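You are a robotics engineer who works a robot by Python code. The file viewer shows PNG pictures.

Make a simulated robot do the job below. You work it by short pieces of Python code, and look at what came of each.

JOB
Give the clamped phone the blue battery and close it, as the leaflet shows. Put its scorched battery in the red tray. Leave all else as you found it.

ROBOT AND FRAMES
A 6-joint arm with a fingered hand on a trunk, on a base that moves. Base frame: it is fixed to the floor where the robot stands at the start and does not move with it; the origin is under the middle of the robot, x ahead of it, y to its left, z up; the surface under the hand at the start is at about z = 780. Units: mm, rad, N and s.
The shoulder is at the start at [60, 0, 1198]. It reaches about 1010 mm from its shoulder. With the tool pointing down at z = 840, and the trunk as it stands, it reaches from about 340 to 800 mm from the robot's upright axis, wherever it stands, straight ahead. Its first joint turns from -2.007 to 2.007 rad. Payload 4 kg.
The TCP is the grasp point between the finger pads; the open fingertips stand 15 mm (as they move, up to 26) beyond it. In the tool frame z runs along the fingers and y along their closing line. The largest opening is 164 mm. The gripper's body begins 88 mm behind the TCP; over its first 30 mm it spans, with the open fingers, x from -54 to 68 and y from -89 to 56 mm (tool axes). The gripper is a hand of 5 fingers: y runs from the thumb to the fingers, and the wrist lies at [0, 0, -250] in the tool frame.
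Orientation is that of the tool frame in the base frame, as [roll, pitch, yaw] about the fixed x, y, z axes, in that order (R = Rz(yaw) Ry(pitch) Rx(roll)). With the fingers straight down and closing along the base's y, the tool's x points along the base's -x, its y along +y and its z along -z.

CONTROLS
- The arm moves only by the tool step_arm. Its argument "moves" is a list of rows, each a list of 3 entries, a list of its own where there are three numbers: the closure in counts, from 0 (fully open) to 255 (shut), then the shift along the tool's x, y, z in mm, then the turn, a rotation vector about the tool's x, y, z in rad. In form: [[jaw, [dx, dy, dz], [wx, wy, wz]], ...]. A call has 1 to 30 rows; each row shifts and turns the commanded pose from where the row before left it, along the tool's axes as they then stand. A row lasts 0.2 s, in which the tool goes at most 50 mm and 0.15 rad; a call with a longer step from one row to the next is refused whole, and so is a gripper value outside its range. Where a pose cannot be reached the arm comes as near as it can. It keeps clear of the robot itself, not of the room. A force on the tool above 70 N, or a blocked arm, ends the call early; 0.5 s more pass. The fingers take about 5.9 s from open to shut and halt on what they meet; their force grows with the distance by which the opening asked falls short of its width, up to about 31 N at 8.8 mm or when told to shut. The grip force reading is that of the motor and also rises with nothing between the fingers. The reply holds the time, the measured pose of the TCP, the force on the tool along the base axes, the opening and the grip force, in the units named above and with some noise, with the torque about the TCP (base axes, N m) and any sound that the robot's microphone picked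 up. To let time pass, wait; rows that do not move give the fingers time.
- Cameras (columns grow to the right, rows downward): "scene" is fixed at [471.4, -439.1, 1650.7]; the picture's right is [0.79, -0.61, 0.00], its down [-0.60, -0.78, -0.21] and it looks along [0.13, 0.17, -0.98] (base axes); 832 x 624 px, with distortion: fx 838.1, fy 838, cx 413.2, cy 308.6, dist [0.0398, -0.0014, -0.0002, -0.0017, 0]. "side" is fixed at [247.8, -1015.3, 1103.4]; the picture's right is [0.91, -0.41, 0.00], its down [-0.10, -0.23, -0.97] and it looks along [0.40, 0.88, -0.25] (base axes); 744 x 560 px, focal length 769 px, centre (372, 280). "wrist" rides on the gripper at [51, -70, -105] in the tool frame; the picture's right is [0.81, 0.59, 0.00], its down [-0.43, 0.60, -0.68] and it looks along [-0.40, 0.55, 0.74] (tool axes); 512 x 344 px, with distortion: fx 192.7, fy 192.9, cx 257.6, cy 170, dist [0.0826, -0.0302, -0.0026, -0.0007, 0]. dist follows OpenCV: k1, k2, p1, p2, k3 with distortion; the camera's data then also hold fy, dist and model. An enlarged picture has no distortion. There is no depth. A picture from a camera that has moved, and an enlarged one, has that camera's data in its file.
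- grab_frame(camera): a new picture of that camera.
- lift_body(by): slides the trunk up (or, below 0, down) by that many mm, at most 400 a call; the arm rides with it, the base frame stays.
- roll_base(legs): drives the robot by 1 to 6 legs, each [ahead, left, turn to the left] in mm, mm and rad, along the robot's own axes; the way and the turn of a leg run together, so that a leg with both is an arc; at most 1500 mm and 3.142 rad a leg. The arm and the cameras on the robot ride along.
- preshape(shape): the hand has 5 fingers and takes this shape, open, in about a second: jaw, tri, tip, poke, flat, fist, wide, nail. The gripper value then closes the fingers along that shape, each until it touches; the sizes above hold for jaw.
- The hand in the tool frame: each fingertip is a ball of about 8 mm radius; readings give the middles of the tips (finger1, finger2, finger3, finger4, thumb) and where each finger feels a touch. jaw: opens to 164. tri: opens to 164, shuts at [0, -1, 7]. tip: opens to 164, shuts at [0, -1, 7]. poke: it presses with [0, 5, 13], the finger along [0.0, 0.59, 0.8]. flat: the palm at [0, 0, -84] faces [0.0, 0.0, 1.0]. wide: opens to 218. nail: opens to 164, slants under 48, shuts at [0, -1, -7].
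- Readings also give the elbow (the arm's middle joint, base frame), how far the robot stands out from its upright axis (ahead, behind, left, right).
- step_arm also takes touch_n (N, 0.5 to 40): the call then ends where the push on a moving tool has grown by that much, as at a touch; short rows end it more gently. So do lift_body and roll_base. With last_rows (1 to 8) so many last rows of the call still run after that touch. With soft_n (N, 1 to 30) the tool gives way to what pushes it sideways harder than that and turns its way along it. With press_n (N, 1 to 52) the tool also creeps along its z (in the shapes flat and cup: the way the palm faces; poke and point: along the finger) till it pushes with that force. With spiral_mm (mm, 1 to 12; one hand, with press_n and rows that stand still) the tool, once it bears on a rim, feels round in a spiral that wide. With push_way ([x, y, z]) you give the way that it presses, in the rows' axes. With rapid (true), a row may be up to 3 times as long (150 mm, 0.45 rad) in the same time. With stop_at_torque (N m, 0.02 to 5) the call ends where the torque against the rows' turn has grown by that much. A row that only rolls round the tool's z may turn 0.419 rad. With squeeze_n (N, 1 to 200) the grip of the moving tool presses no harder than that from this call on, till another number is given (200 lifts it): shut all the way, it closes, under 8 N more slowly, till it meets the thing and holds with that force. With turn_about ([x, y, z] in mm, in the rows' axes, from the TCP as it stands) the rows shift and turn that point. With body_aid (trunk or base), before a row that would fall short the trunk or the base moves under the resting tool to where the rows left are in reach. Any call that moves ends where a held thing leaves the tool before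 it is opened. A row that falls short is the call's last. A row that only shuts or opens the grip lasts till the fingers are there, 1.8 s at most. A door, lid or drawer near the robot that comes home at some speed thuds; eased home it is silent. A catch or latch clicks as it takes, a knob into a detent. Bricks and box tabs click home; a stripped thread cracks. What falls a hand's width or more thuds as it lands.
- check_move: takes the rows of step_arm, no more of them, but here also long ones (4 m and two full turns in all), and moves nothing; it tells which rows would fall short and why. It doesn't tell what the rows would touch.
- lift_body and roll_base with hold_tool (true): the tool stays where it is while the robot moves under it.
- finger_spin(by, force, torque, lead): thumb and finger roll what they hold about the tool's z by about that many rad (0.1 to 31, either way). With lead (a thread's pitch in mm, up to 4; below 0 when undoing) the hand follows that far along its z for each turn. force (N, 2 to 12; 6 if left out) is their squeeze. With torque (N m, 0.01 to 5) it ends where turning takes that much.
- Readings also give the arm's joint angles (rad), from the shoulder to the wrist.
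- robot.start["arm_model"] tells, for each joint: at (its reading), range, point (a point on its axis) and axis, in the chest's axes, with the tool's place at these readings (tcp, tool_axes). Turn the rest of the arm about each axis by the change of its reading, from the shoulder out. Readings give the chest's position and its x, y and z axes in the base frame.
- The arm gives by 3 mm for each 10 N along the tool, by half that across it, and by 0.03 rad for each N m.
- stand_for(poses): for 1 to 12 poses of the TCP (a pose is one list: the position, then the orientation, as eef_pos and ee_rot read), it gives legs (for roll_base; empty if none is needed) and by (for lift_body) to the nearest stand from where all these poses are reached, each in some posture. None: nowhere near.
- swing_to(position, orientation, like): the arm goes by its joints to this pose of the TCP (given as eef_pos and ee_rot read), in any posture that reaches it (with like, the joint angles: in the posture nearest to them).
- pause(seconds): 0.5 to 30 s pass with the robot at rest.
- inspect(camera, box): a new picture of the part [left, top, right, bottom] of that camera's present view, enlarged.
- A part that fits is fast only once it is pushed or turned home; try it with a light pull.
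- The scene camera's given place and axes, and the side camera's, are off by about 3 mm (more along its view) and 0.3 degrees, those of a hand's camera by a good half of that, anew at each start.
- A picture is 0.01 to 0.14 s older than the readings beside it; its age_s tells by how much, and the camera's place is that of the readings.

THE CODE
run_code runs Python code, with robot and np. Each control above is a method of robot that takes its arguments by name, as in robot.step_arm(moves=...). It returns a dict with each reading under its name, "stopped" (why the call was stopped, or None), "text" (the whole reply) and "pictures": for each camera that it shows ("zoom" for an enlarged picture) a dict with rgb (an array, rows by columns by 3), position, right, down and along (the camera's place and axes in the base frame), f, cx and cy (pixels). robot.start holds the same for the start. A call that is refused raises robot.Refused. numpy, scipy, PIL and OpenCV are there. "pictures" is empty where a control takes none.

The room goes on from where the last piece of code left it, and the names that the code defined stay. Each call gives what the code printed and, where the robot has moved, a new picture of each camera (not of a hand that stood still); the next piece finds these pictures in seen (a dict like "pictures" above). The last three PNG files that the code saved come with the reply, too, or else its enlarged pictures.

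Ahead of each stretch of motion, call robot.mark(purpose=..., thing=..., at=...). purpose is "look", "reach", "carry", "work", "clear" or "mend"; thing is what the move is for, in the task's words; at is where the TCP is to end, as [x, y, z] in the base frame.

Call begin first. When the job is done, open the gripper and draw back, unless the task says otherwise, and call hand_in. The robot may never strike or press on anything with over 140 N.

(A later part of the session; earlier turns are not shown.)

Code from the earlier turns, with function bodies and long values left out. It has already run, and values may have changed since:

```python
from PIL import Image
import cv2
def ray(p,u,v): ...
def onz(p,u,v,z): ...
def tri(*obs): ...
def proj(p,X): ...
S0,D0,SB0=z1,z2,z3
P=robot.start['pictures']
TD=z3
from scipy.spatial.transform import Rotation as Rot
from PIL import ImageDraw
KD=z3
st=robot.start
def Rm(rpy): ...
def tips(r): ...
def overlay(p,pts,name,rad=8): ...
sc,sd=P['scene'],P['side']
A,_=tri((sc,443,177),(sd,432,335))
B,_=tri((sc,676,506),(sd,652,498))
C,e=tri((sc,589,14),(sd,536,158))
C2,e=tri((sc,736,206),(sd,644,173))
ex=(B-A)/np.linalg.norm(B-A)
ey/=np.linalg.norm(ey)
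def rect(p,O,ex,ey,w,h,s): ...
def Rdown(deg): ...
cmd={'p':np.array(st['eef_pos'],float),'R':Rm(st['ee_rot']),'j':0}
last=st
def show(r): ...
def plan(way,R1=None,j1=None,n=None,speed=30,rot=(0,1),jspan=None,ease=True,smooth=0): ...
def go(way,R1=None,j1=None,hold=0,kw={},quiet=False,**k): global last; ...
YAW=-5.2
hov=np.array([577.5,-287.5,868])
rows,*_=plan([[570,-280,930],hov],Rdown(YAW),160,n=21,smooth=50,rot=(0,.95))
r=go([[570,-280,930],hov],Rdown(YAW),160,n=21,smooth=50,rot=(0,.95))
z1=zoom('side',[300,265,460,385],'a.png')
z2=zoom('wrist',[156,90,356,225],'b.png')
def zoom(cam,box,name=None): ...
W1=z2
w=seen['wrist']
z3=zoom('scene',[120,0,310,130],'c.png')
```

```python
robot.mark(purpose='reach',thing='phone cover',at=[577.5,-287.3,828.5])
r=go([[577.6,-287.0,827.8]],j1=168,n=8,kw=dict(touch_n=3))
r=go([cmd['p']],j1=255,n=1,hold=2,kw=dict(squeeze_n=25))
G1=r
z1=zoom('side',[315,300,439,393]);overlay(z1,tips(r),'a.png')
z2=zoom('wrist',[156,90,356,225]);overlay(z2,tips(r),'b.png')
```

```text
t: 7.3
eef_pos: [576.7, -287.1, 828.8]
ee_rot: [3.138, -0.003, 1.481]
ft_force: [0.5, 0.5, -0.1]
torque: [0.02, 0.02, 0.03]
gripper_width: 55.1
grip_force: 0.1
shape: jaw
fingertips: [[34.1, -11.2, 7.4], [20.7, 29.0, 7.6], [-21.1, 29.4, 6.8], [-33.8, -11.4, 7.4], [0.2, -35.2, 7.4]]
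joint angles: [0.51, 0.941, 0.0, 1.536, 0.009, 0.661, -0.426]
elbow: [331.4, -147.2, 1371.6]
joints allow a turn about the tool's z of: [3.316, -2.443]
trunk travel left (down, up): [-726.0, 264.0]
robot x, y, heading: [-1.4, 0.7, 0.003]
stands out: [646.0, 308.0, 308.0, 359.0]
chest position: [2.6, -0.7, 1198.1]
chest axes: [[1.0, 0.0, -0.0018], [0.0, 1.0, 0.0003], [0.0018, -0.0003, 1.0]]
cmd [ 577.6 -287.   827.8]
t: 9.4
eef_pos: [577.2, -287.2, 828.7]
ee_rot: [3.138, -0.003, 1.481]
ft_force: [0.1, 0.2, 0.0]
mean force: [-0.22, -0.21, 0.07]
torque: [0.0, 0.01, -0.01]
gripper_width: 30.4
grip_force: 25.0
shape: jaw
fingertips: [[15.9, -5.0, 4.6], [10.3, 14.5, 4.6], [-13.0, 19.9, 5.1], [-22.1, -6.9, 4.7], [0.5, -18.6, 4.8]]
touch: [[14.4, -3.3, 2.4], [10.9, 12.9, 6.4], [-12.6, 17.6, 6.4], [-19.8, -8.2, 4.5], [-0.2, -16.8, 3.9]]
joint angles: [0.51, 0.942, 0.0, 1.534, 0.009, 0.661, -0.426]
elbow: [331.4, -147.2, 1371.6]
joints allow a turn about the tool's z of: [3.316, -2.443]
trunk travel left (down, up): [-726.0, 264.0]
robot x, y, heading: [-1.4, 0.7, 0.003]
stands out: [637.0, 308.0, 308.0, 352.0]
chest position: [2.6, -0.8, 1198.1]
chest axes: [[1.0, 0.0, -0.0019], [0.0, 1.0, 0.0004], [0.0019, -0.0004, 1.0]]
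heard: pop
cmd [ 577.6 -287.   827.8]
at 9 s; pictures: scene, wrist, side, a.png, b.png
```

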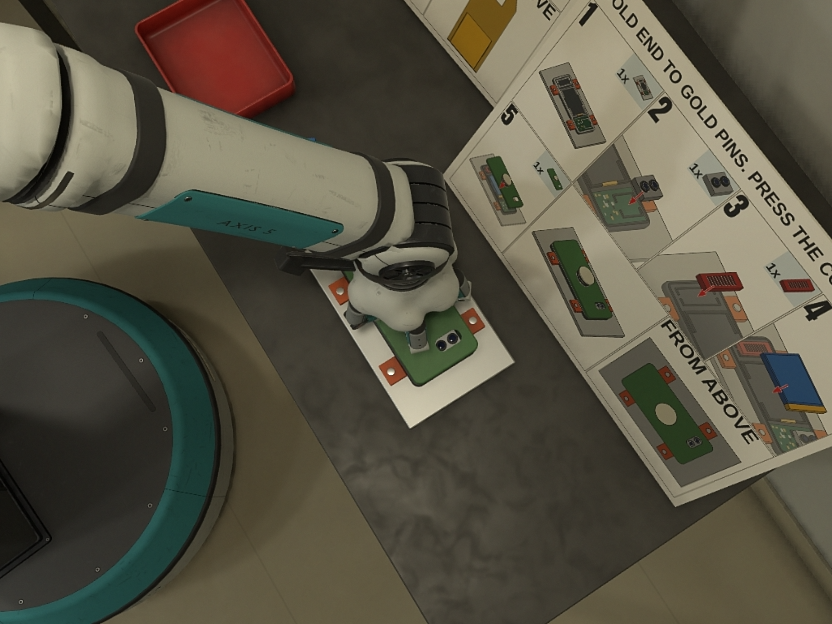

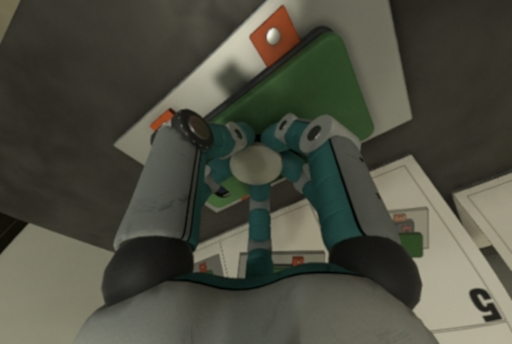

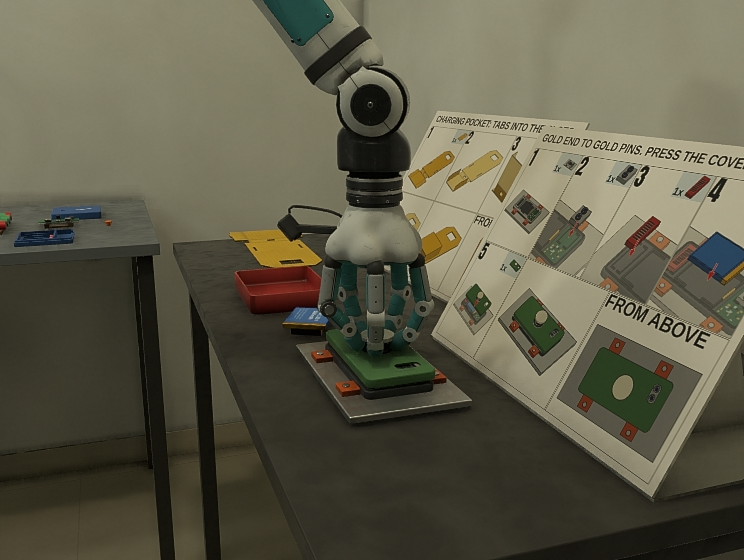

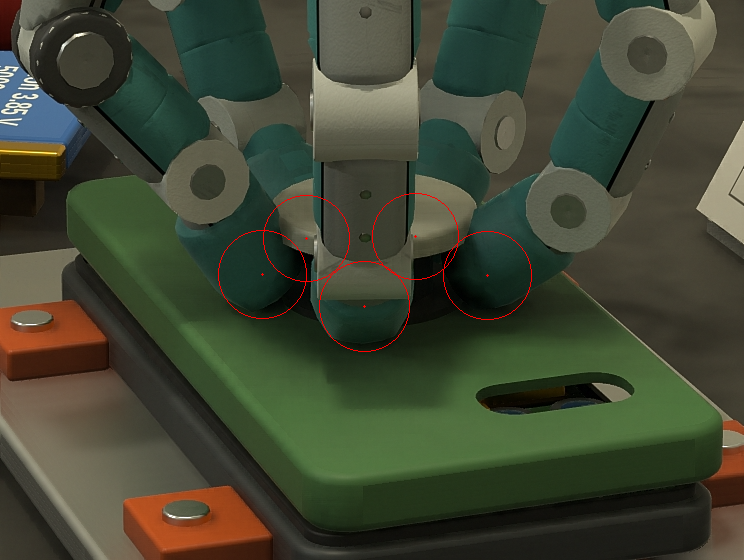

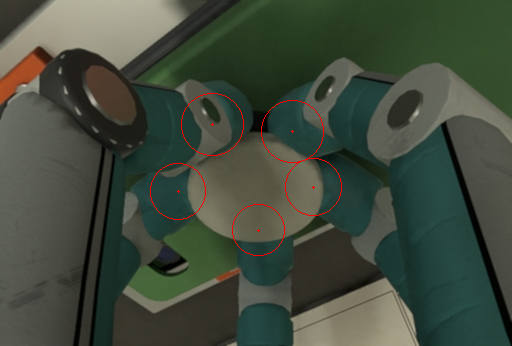

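```python
GW1=z2;GD1=z1;GWfull=seen['wrist']
robot.mark(purpose='carry',thing='phone cover',at=[540,-505,806])
r=go([[577.6,-287,880],[540,-505,880],[540,-505,820]],n=20,smooth=35)
z1=zoom('side',[400,330,640,510],'a.png')
z2=zoom('scene',[320,210,500,400],'b.png')
z3=zoom('side',[315,315,439,408],'c.png')
```

```text
t: 13.9
eef_pos: [537.3, -504.9, 819.9]
ee_rot: [-3.138, 0.003, 1.483]
ft_force: [0.3, 0.9, -0.6]
torque: [-0.02, 0.03, -0.03]
gripper_width: 28.0
grip_force: 25.0
shape: jaw
fingertips: [[8.7, -2.4, 1.8], [11.6, 8.0, 2.8], [-16.1, 25.3, 4.0], [-12.6, -15.4, 2.5], [0.3, -12.5, 2.4]]
touch: [[7.1, -2.5, -0.6], [9.6, 7.5, 10.0], [-16.8, 23.5, 7.5], [-12.4, -10.7, 3.2], [2.0, -10.8, 5.0]]
joint angles: [0.813, 1.229, 0.0, 0.976, -0.002, 0.935, -0.723]
elbow: [297.6, -252.1, 1279.5]
joints allow a turn about the tool's z of: [3.665, -2.269]
trunk travel left (down, up): [-726.0, 264.0]
robot x, y, heading: [-1.4, 0.7, 0.003]
stands out: [599.0, 308.0, 308.0, 567.0]
chest position: [1.6, -1.4, 1197.8]
chest axes: [[1.0, 0.0, -0.0016], [0.0, 1.0, 0.0012], [0.0016, -0.0012, 1.0]]
cmd [ 540. -505.  820.]
at 14 s; pictures: scene, wrist, side, a.png, b.png, c.png
```

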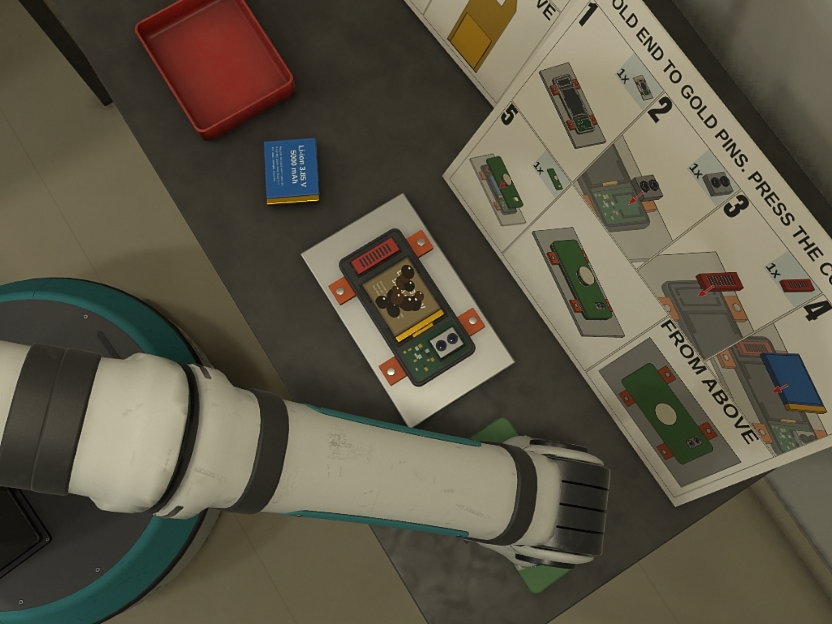

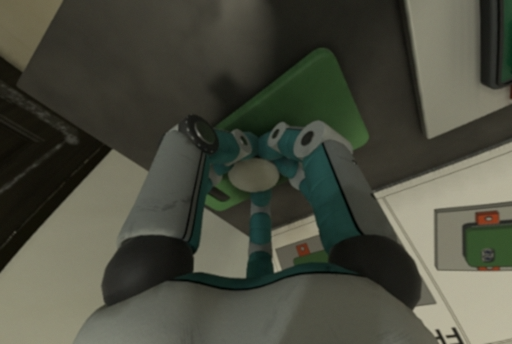

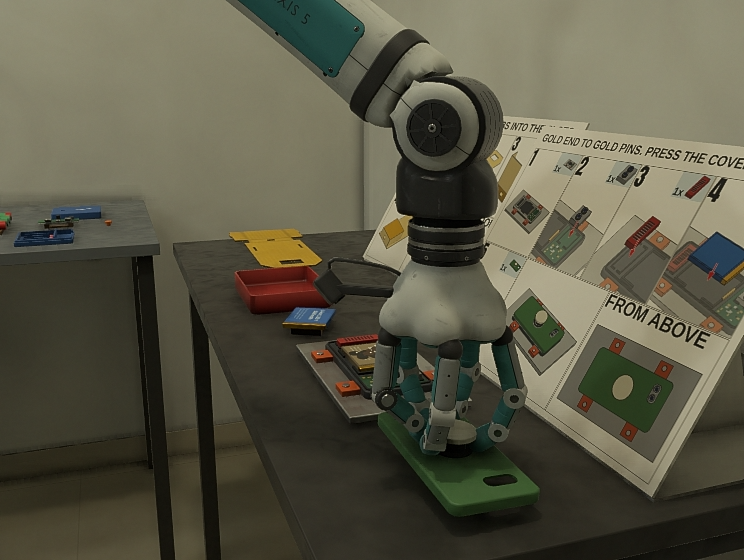

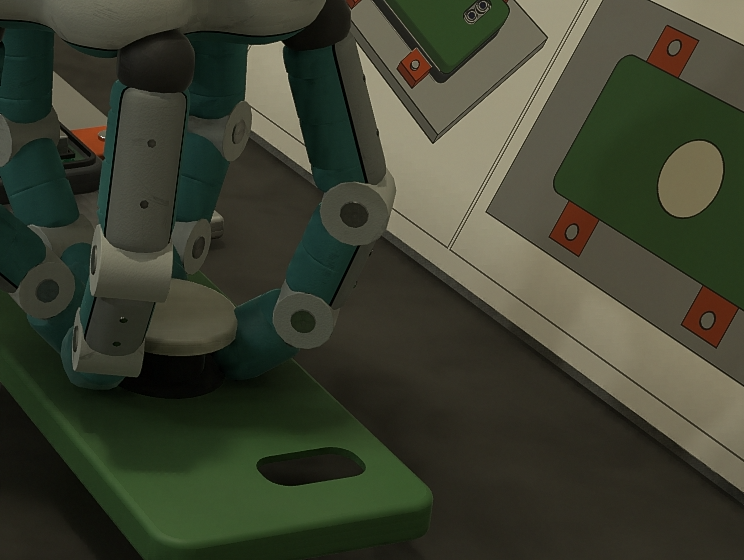

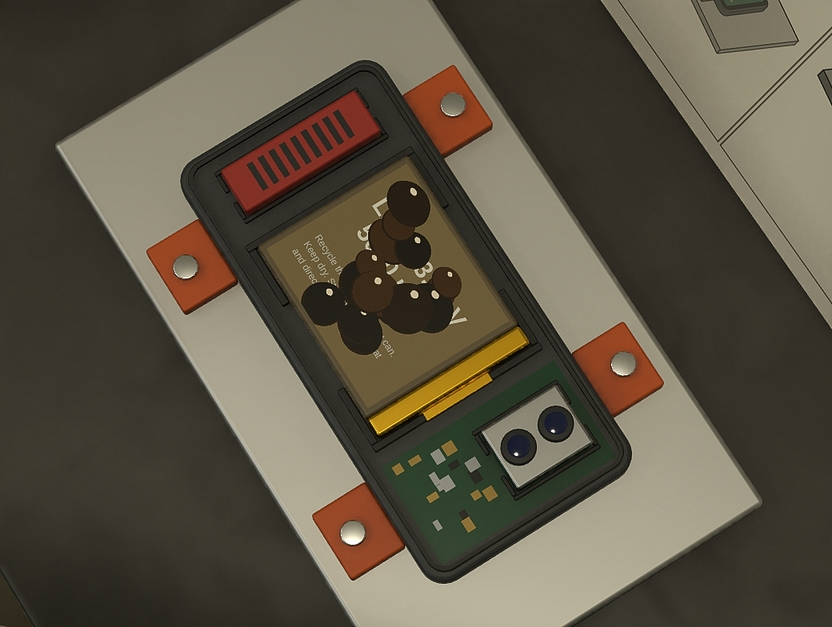

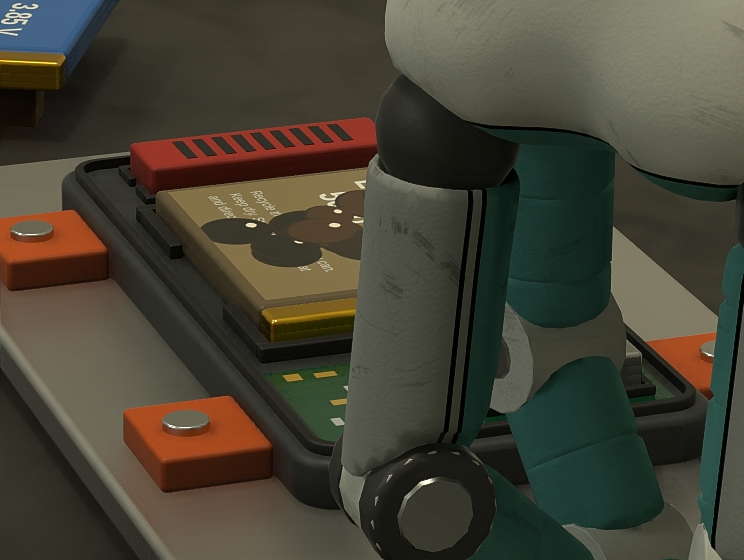

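```python
PS=zoom('scene',[335,248,475,353]);PS_all=z2;PD=z3
BS=zoom('scene',[222,119,362,224]);BD=zoom('side',[250,275,374,368])
TS=zoom('scene',[115,0,315,150]); SC2=seen['scene']
r=go([[540,-505,796]],n=10,ease=False,kw=dict(touch_n=2))
z1=zoom('side',[360,390,560,540],'a.png')
Image.fromarray(PS['rgb']).save('b.png');Image.fromarray(BS['rgb']).save('c.png')
```

```text
t: 16.0
eef_pos: [540.1, -505.9, 805.7]
ee_rot: [-3.14, 0.004, 1.483]
ft_force: [-0.7, 0.6, 0.4]
torque: [-0.06, -0.04, 0.0]
gripper_width: 28.0
grip_force: 25.6
shape: jaw
fingertips: [[8.7, -2.4, 1.8], [11.6, 8.0, 2.8], [-17.5, 25.5, 3.9], [-12.6, -15.4, 2.5], [0.3, -12.5, 2.4]]
touch: [[7.3, -0.9, 0.3], [7.6, 8.4, 10.6], [-17.1, 22.8, 8.0], [-12.9, -11.0, 2.8], [0.6, -11.2, 5.2]]
joint angles: [0.812, 1.26, 0.0, 0.951, -0.003, 0.925, -0.719]
elbow: [301.1, -252.5, 1269.7]
joints allow a turn about the tool's z of: [3.665, -2.269]
trunk travel left (down, up): [-726.0, 264.0]
robot x, y, heading: [-1.4, 0.7, 0.003]
stands out: [601.0, 308.0, 308.0, 567.0]
chest position: [1.6, -1.3, 1197.8]
chest axes: [[1.0, 0.0, -0.0016], [0.0, 1.0, 0.0012], [0.0016, -0.0012, 1.0]]
stopped in row 8: the force on the tool changed by as much as was asked; the commanded pose now lies on the row's line, as far along as the tool got
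cmd [ 540.1 -505.9  805.7]
at 16 s; pictures: scene, wrist, side, a.png, b.png, c.png
```

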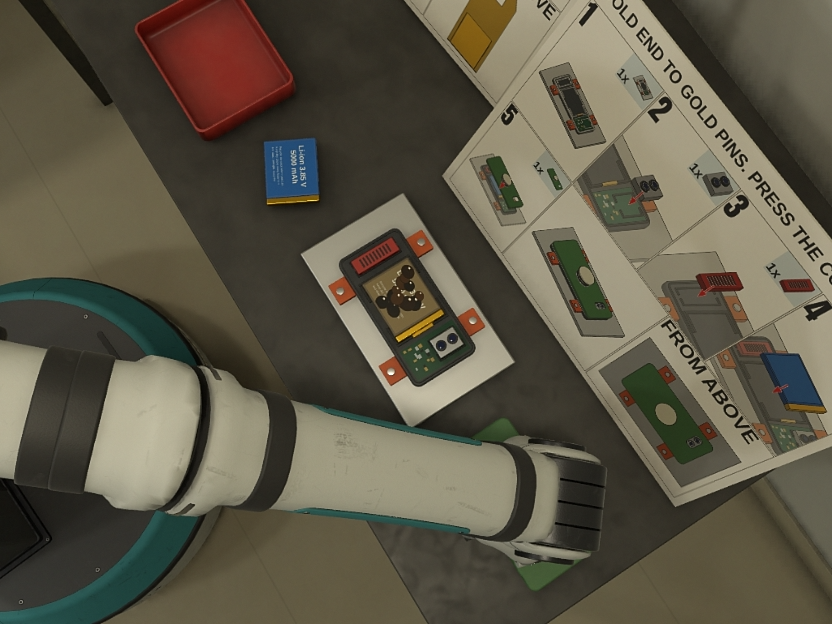

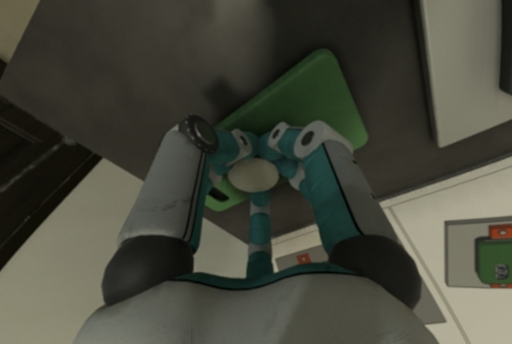

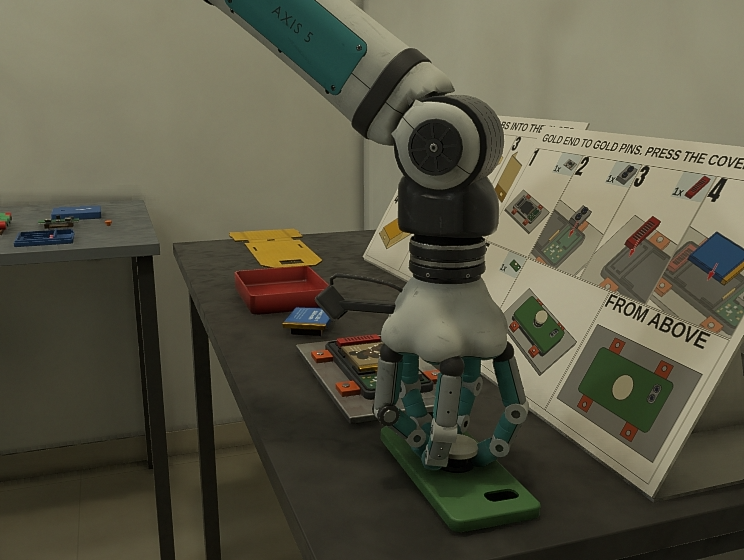

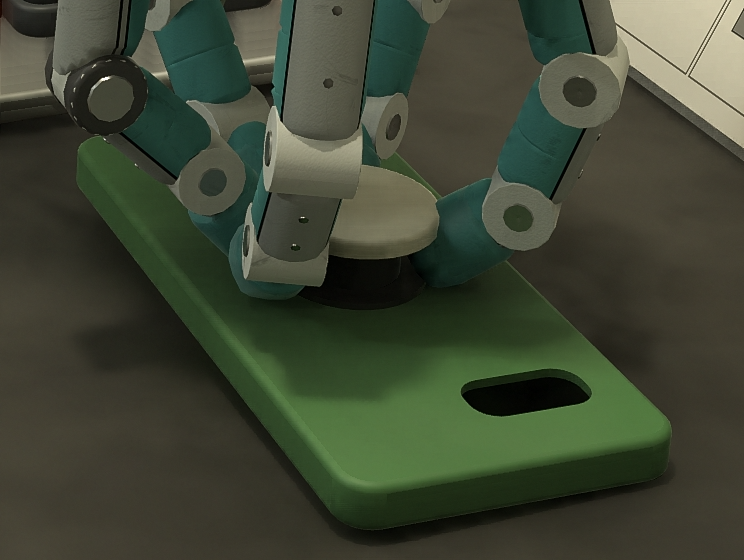

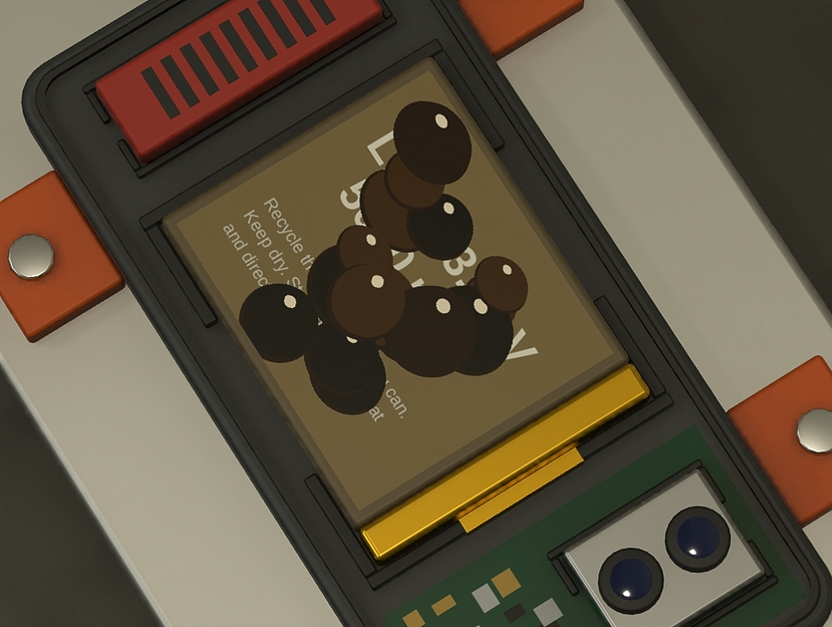

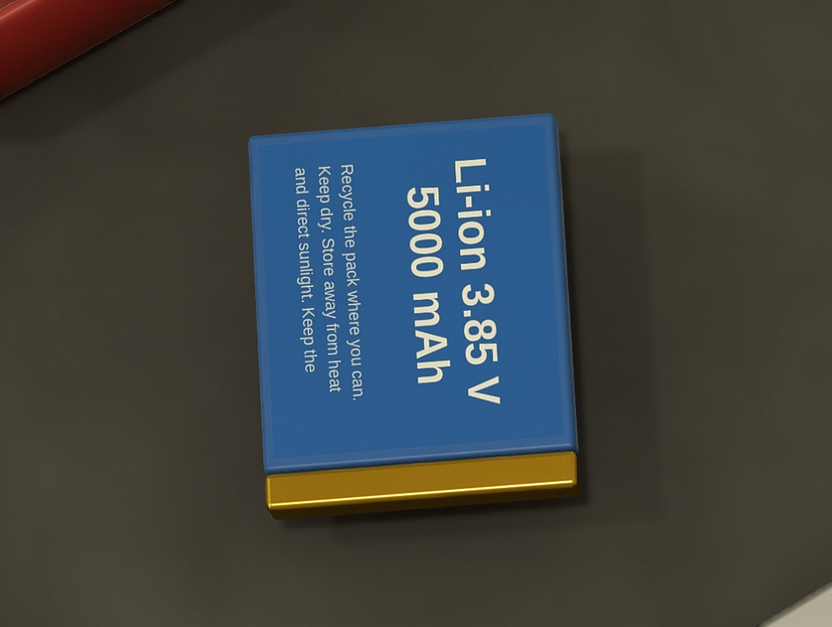

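```python
z1=zoom('side',[318,330,390,384],'a.png');PD2=z1
Image.fromarray(BD['rgb']).save('b.png')
for n,a,b in [('old NL top',(163,219),(157,194)),('old gold SL top',(381,559),(272,321)),('gold NL top',(362,530),(262,310)),('wall SL top',(371,584),(261,349)),('wall S end',(305,480),(223,309)),('wall N end',(205,324),(169,246)),('wall NL',(140,219),(137,209)),('spk SL',(141,158),(150,170))]:
    print(n,tri((PS,*a),(PD,*b)))
zt=809
cs=[onz(PS,*uv,zt) for uv in [(161,218),(432,55),(651,393),(381,562)]]
print(np.array(cs),np.mean(cs,0),[np.linalg.norm(cs[i]-cs[i-1]) for i in range(4)])
zt=803
cb=[onz(BS,*uv,zt) for uv in [(248,137),(555,113),(577,484),(268,509)]]
print(np.array(cb),np.mean(cb,0),[np.linalg.norm(cb[i]-cb[i-1]) for i in range(4)])
def yaw4(c):
    e=[c[1]-c[0],c[2]-c[3]];l=[c[0]-c[3],c[1]-c[2]]
    return [round(float(np.degrees(np.arctan2(v[1],v[0]))),2) for v in e]+[round(float(np.degrees(np.arctan2(v[1],v[0])))-90,2) for v in l]
print(yaw4(cs),yaw4(cb))
```

```text
old NL top (array([ 555.46, -242.7 ,  808.84]), [0.5, 0.5])
old gold SL top (array([ 549.03, -313.44,  809.03]), [0.7, 0.7])
gold NL top (array([ 549.59, -307.46,  808.91]), [0.6, 0.6])
wall SL top (array([ 545.71, -315.39,  804.99]), [0.4, 0.4])
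wall S end (array([ 547.61, -293.86,  804.65]), [0.5, 0.5])
wall N end (array([ 550.34, -261.38,  805.38]), [0.5, 0.5])
wall NL (array([ 552.64, -239.39,  805.15]), [0.5, 0.5])
spk SL (array([ 558.67, -231.72,  809.71]), [0.8, 0.8])
[[ 555.77 -242.57  809.  ]
 [ 611.01 -247.93  809.  ]
 [ 604.24 -318.95  809.  ]
 [ 549.36 -314.11  809.  ]] [ 580.1  -280.89  809.  ] [np.float64(71.82814992295835), np.float64(55.49687732300783), np.float64(71.34876625264876), np.float64(55.09759989948395)]
[[ 567.14  -50.01  803.  ]
 [ 614.04  -80.13  803.  ]
 [ 575.39 -139.78  803.  ]
 [ 528.92 -110.03  803.  ]] [571.37 -94.99 803.  ] [np.float64(71.15900125254522), np.float64(55.73423352651655), np.float64(71.07714612087088), np.float64(55.18049182621944)]
[-5.53, -5.04, -5.13, -5.45] [-32.71, -32.63, -32.49, -32.93]
at 16 s; pictures: a.png, b.png
```

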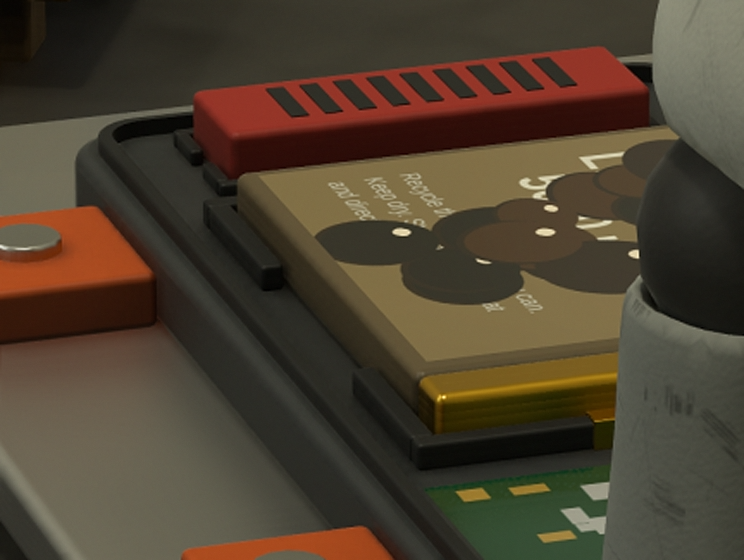

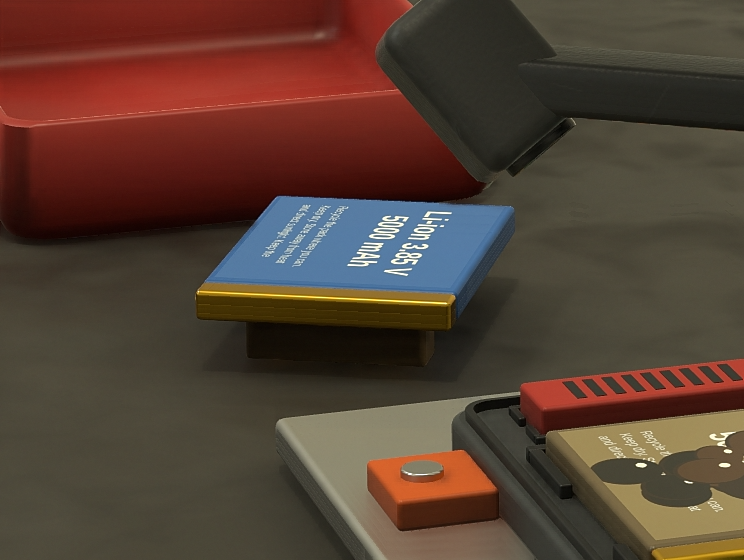

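```python
robot.mark(purpose='clear',thing='phone cover',at=[545,-480,875])
cmd['p']=np.array([540,-505,805.7])
r=go([[540,-505,804.2]],j1=205,n=3,quiet=True)
r=go([cmd['p']],j1=160,n=1)
r=go([[540,-505,850],[545,-480,878]],j1=130,n=7,smooth=20,quiet=True)
r=robot.preshape(shape='tip');show(r);last=r
z1=zoom('side',[320,290,600,540]);overlay(z1,tips(r),'a.png')
```

```text
t: 18.4
eef_pos: [539.6, -505.8, 806.5]
ee_rot: [3.139, 0.006, 1.483]
ft_force: [-1.0, -0.8, 3.2]
mean force: [-0.31, 0.23, 3.11]
torque: [-0.1, -0.02, -0.04]
gripper_width: 67.1
grip_force: 0.1
shape: jaw
fingertips: [[35.8, -10.8, 7.4], [23.0, 30.9, 7.1], [-37.7, 49.8, 7.2], [-36.6, -11.9, 7.1], [0.2, -37.8, 5.9]]
touch: [[36.6, -7.0, 16.1], -, [-35.9, 52.7, 15.7], [-36.2, -11.8, 15.4], -]
joint angles: [0.812, 1.26, 0.0, 0.953, -0.003, 0.923, -0.719]
elbow: [301.5, -254.6, 1269.6]
joints allow a turn about the tool's z of: [3.665, -2.269]
trunk travel left (down, up): [-726.0, 264.0]
robot x, y, heading: [-1.4, 0.7, 0.003]
stands out: [612.0, 308.0, 308.0, 580.0]
chest position: [1.2, -1.1, 1197.9]
chest axes: [[1.0, -0.0001, -0.0013], [0.0001, 1.0, 0.001], [0.0013, -0.001, 1.0]]
cmd [ 540.  -505.   804.2]
t: 21.2
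eef_pos: [544.0, -480.7, 879.0]
ee_rot: [-3.14, 0.001, 1.482]
ft_force: [-0.1, -0.5, -0.6]
torque: [0.01, -0.01, -0.02]
gripper_width: 155.2
grip_force: 0.1
shape: tip
fingertips: [[106.9, -34.8, -5.8], [51.2, 71.0, 6.8], [-52.4, 71.7, 7.0], [-111.5, -36.0, -9.8], [-0.2, -87.7, 6.4]]
joint angles: [0.782, 1.072, 0.0, 1.117, -0.002, 0.953, -0.689]
elbow: [295.4, -229.5, 1331.3]
trunk travel left (down, up): [-726.0, 264.0]
robot x, y, heading: [-1.4, 0.7, 0.003]
stands out: [633.0, 308.0, 308.0, 601.0]
chest position: [1.6, -1.2, 1197.8]
chest axes: [[1.0, 0.0, -0.0016], [0.0, 1.0, 0.0011], [0.0016, -0.0011, 1.0]]
at 21 s; pictures: scene, wrist, side, a.png
```

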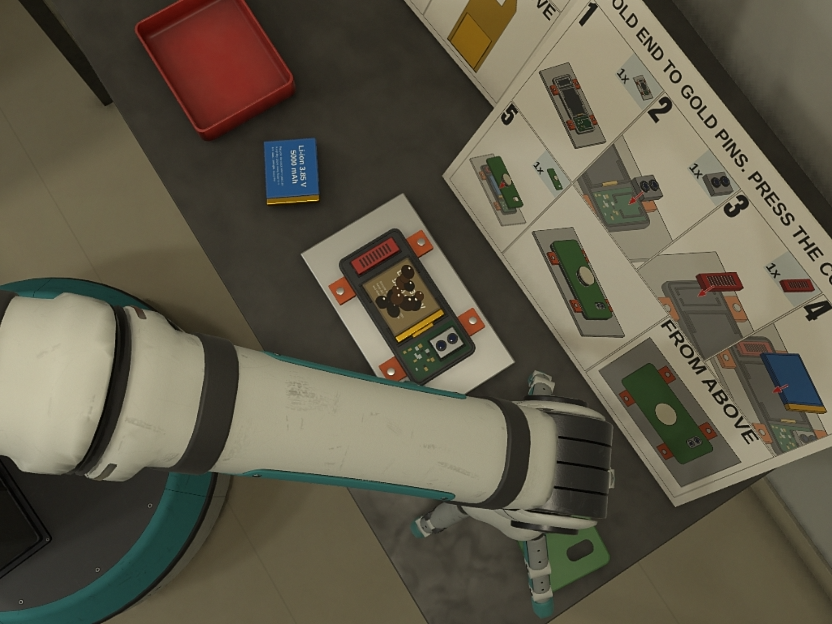

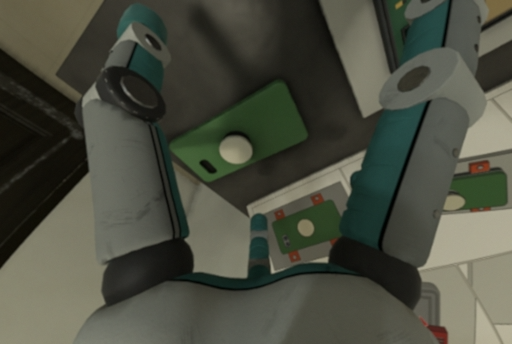

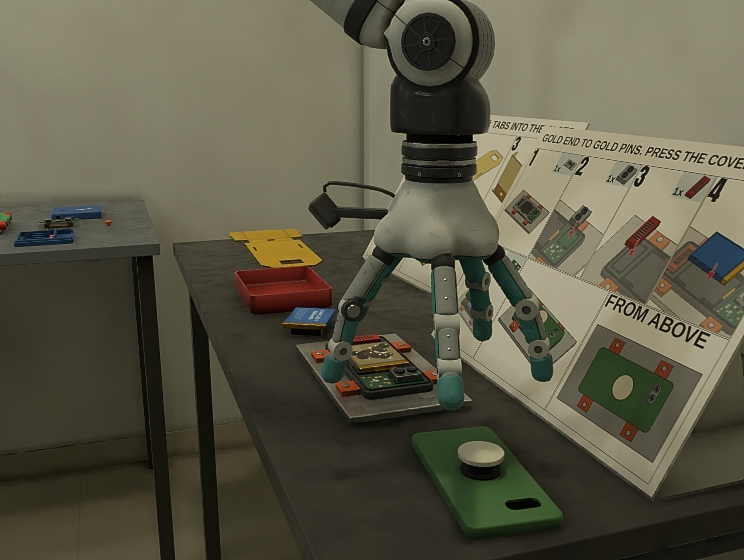

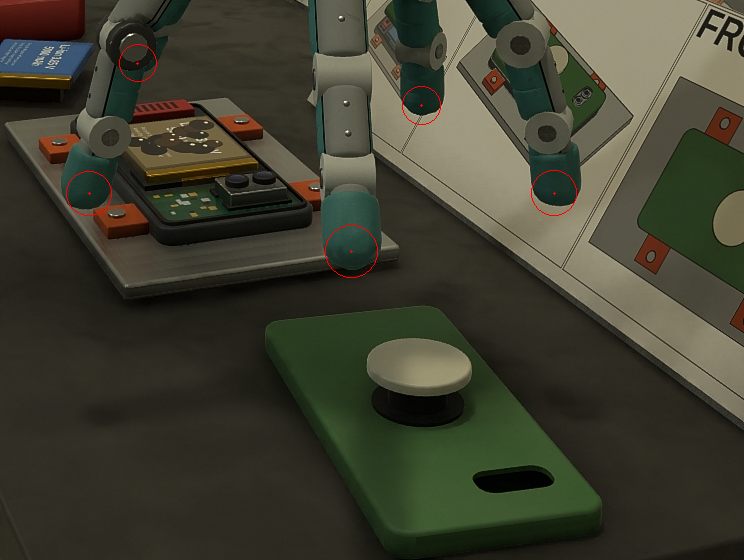

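```python
CW0=seen['wrist'];CD0=zoom('side',[400,410,580,545]);PD3=zoom('side',[315,315,439,408])
cmd['j']=0
robot.mark(purpose='reach',thing='scorched battery',at=[581,-281.7,817])
r=go([[578,-300,880],[581,-281.7,848]],j1=138,n=17,smooth=50)
z1=zoom('side',[300,280,460,400]);overlay(z1,tips(r),'a.png')
z2=zoom('wrist',[136,70,376,232]);overlay(z2,tips(r),'b.png')
z3=zoom('scene',[440,420,660,620],'c.png');CS0=z3
```

```text
t: 25.0
eef_pos: [581.8, -281.6, 850.2]
ee_rot: [-3.14, 0.001, 1.482]
ft_force: [0.6, 0.0, 0.7]
torque: [-0.04, 0.03, 0.02]
gripper_width: 73.7
grip_force: 0.2
shape: tip
fingertips: [[111.1, -36.1, -9.0], [26.9, 36.5, 7.5], [-27.0, 37.4, 6.6], [-112.7, -35.3, -10.1], [0.5, -45.0, 7.4]]
joint angles: [0.496, 0.902, 0.0, 1.543, -0.003, 0.696, -0.403]
elbow: [324.4, -143.5, 1384.5]
joints allow a turn about the tool's z of: [3.316, -2.618]
trunk travel left (down, up): [-726.0, 264.0]
robot x, y, heading: [-1.4, 0.7, 0.003]
stands out: [655.0, 308.0, 308.0, 403.0]
chest position: [3.0, -0.6, 1198.8]
chest axes: [[1.0, 0.0, -0.0018], [0.0, 1.0, 0.0003], [0.0018, -0.0003, 1.0]]
cmd [ 581.  -281.7  848. ]
at 25 s; pictures: scene, wrist, side, a.png, b.png, c.png
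```

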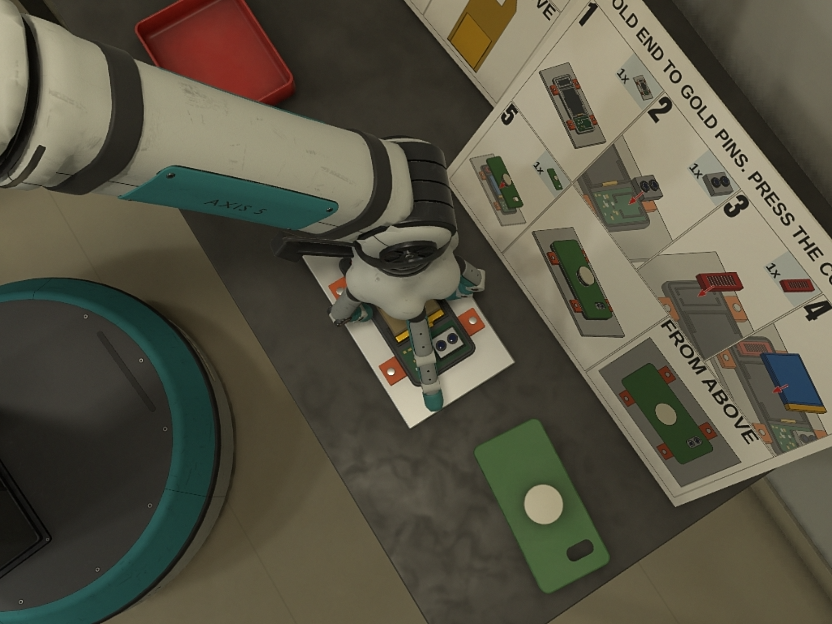

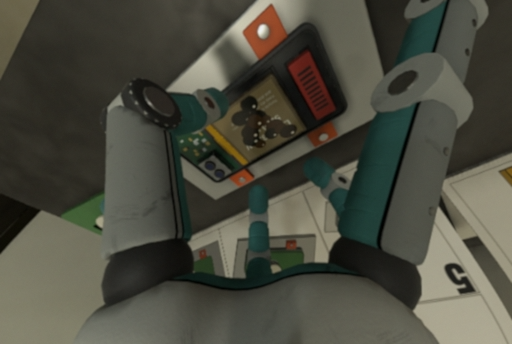

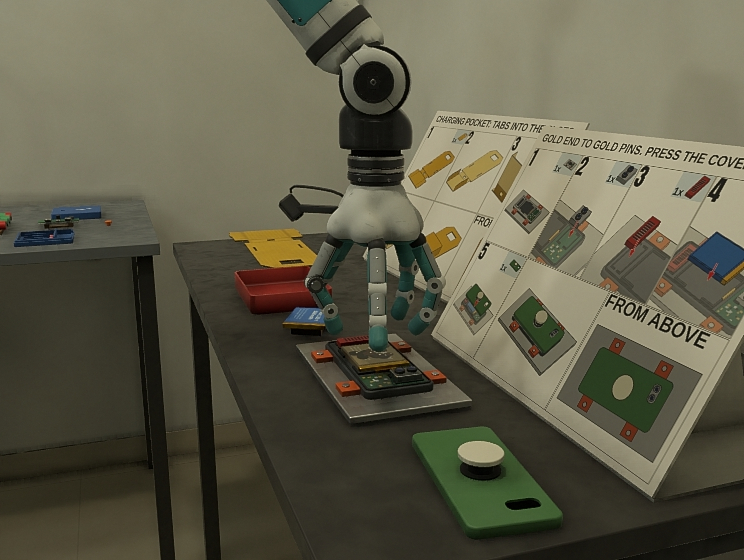

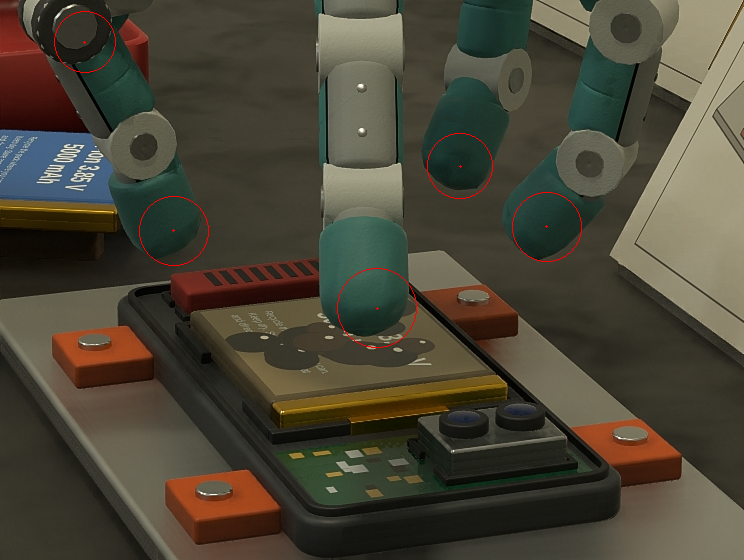

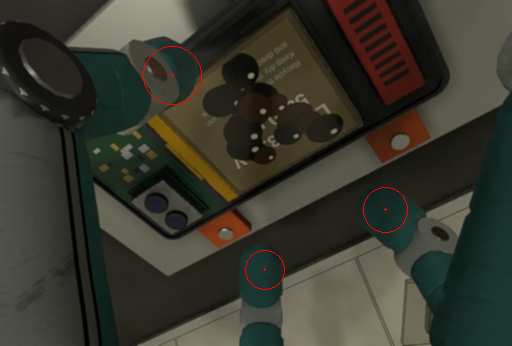

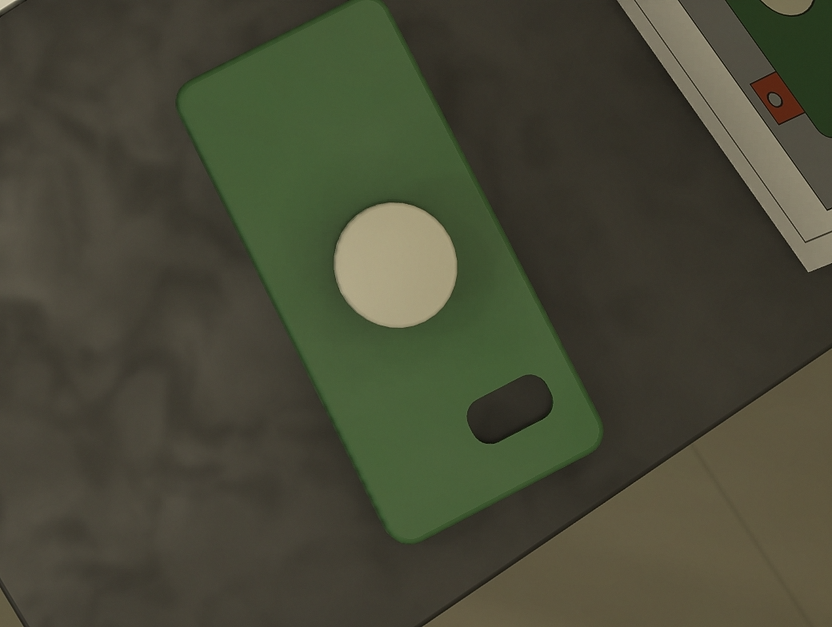

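```python
W2=z2;R2=r;W2full=seen['wrist'];SD2=z1
CS0=zoom('scene',[420,405,680,600])
w=zoom('wrist',[180,10,360,200],'a.png');W2b=w
w2=zoom('wrist',[205,65,325,175]);W2c=w2
im=Image.fromarray(w2['rgb']).resize((1024,692),Image.BICUBIC);d=ImageDraw.Draw(im)
off=np.array([-1.45,-0.6,-2.8])
pts=[tuple(proj(w2,c+off)*2+.5) for c in cs];d.polygon(pts,outline=(255,0,0));im.save('b.png')
im=Image.fromarray(w['rgb']).resize((1024,692),Image.BICUBIC);d=ImageDraw.Draw(im)
scr=np.array([[533.86,-232.09,801.58],[524.87,-331.4,801.3],[624.27,-340.86,801.6],[633.37,-241.03,801.8],[580.39,-342.94,813.1],[593.93,-343.9,813.09]])
for X in scr:
    u,v=proj(w,X+off)*2+.5;d.ellipse([u-2,v-2,u+2,v+2],fill=(255,0,0))
im.save('a.png')
```

```text
at 25 s; pictures: b.png, a.png
```

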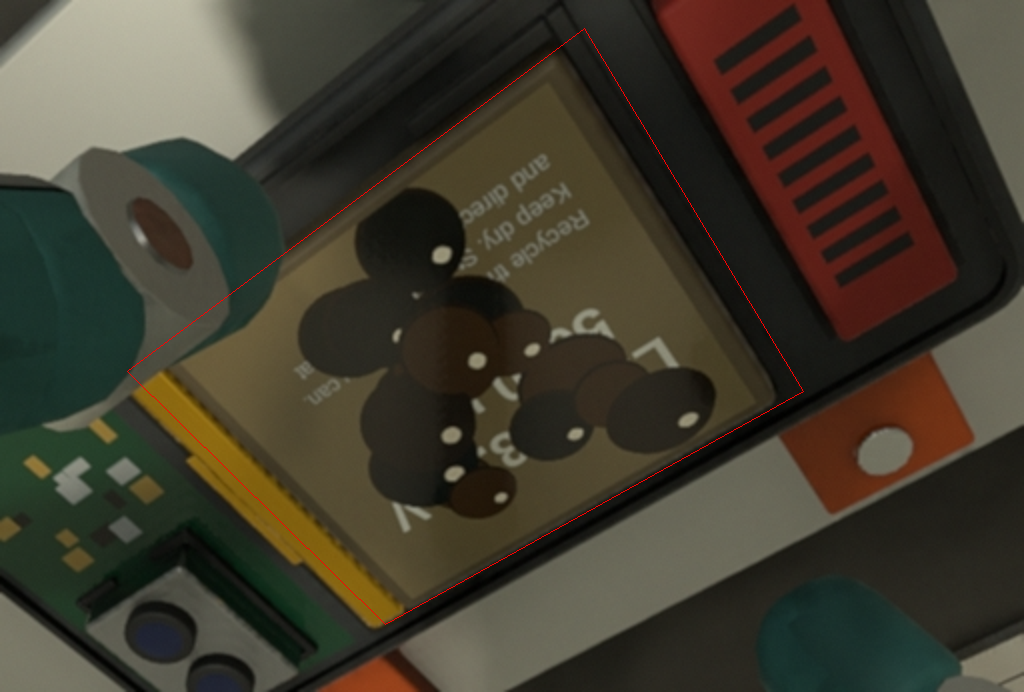

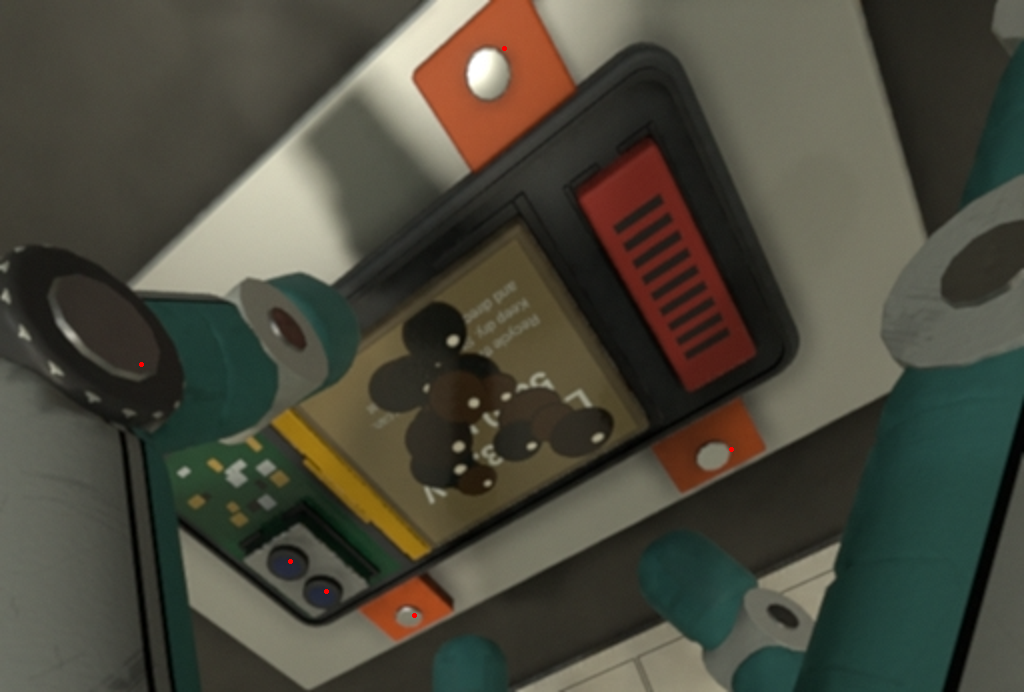

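```python
def up(p,box,s,name):
    im=Image.fromarray(p['rgb']).crop(box);im=im.resize((im.width*s,im.height*s),Image.BICUBIC);im.save(name)
up(P['wrist'],(40,0,340,230),4,'a.png')
up(CW0,(150,60,350,220),5,'b.png')
Image.fromarray(np.hstack([CS0['rgb'][:560],CD0['rgb']])).save('c.png')
```

```text
at 25 s; pictures: a.png, b.png, c.png
```

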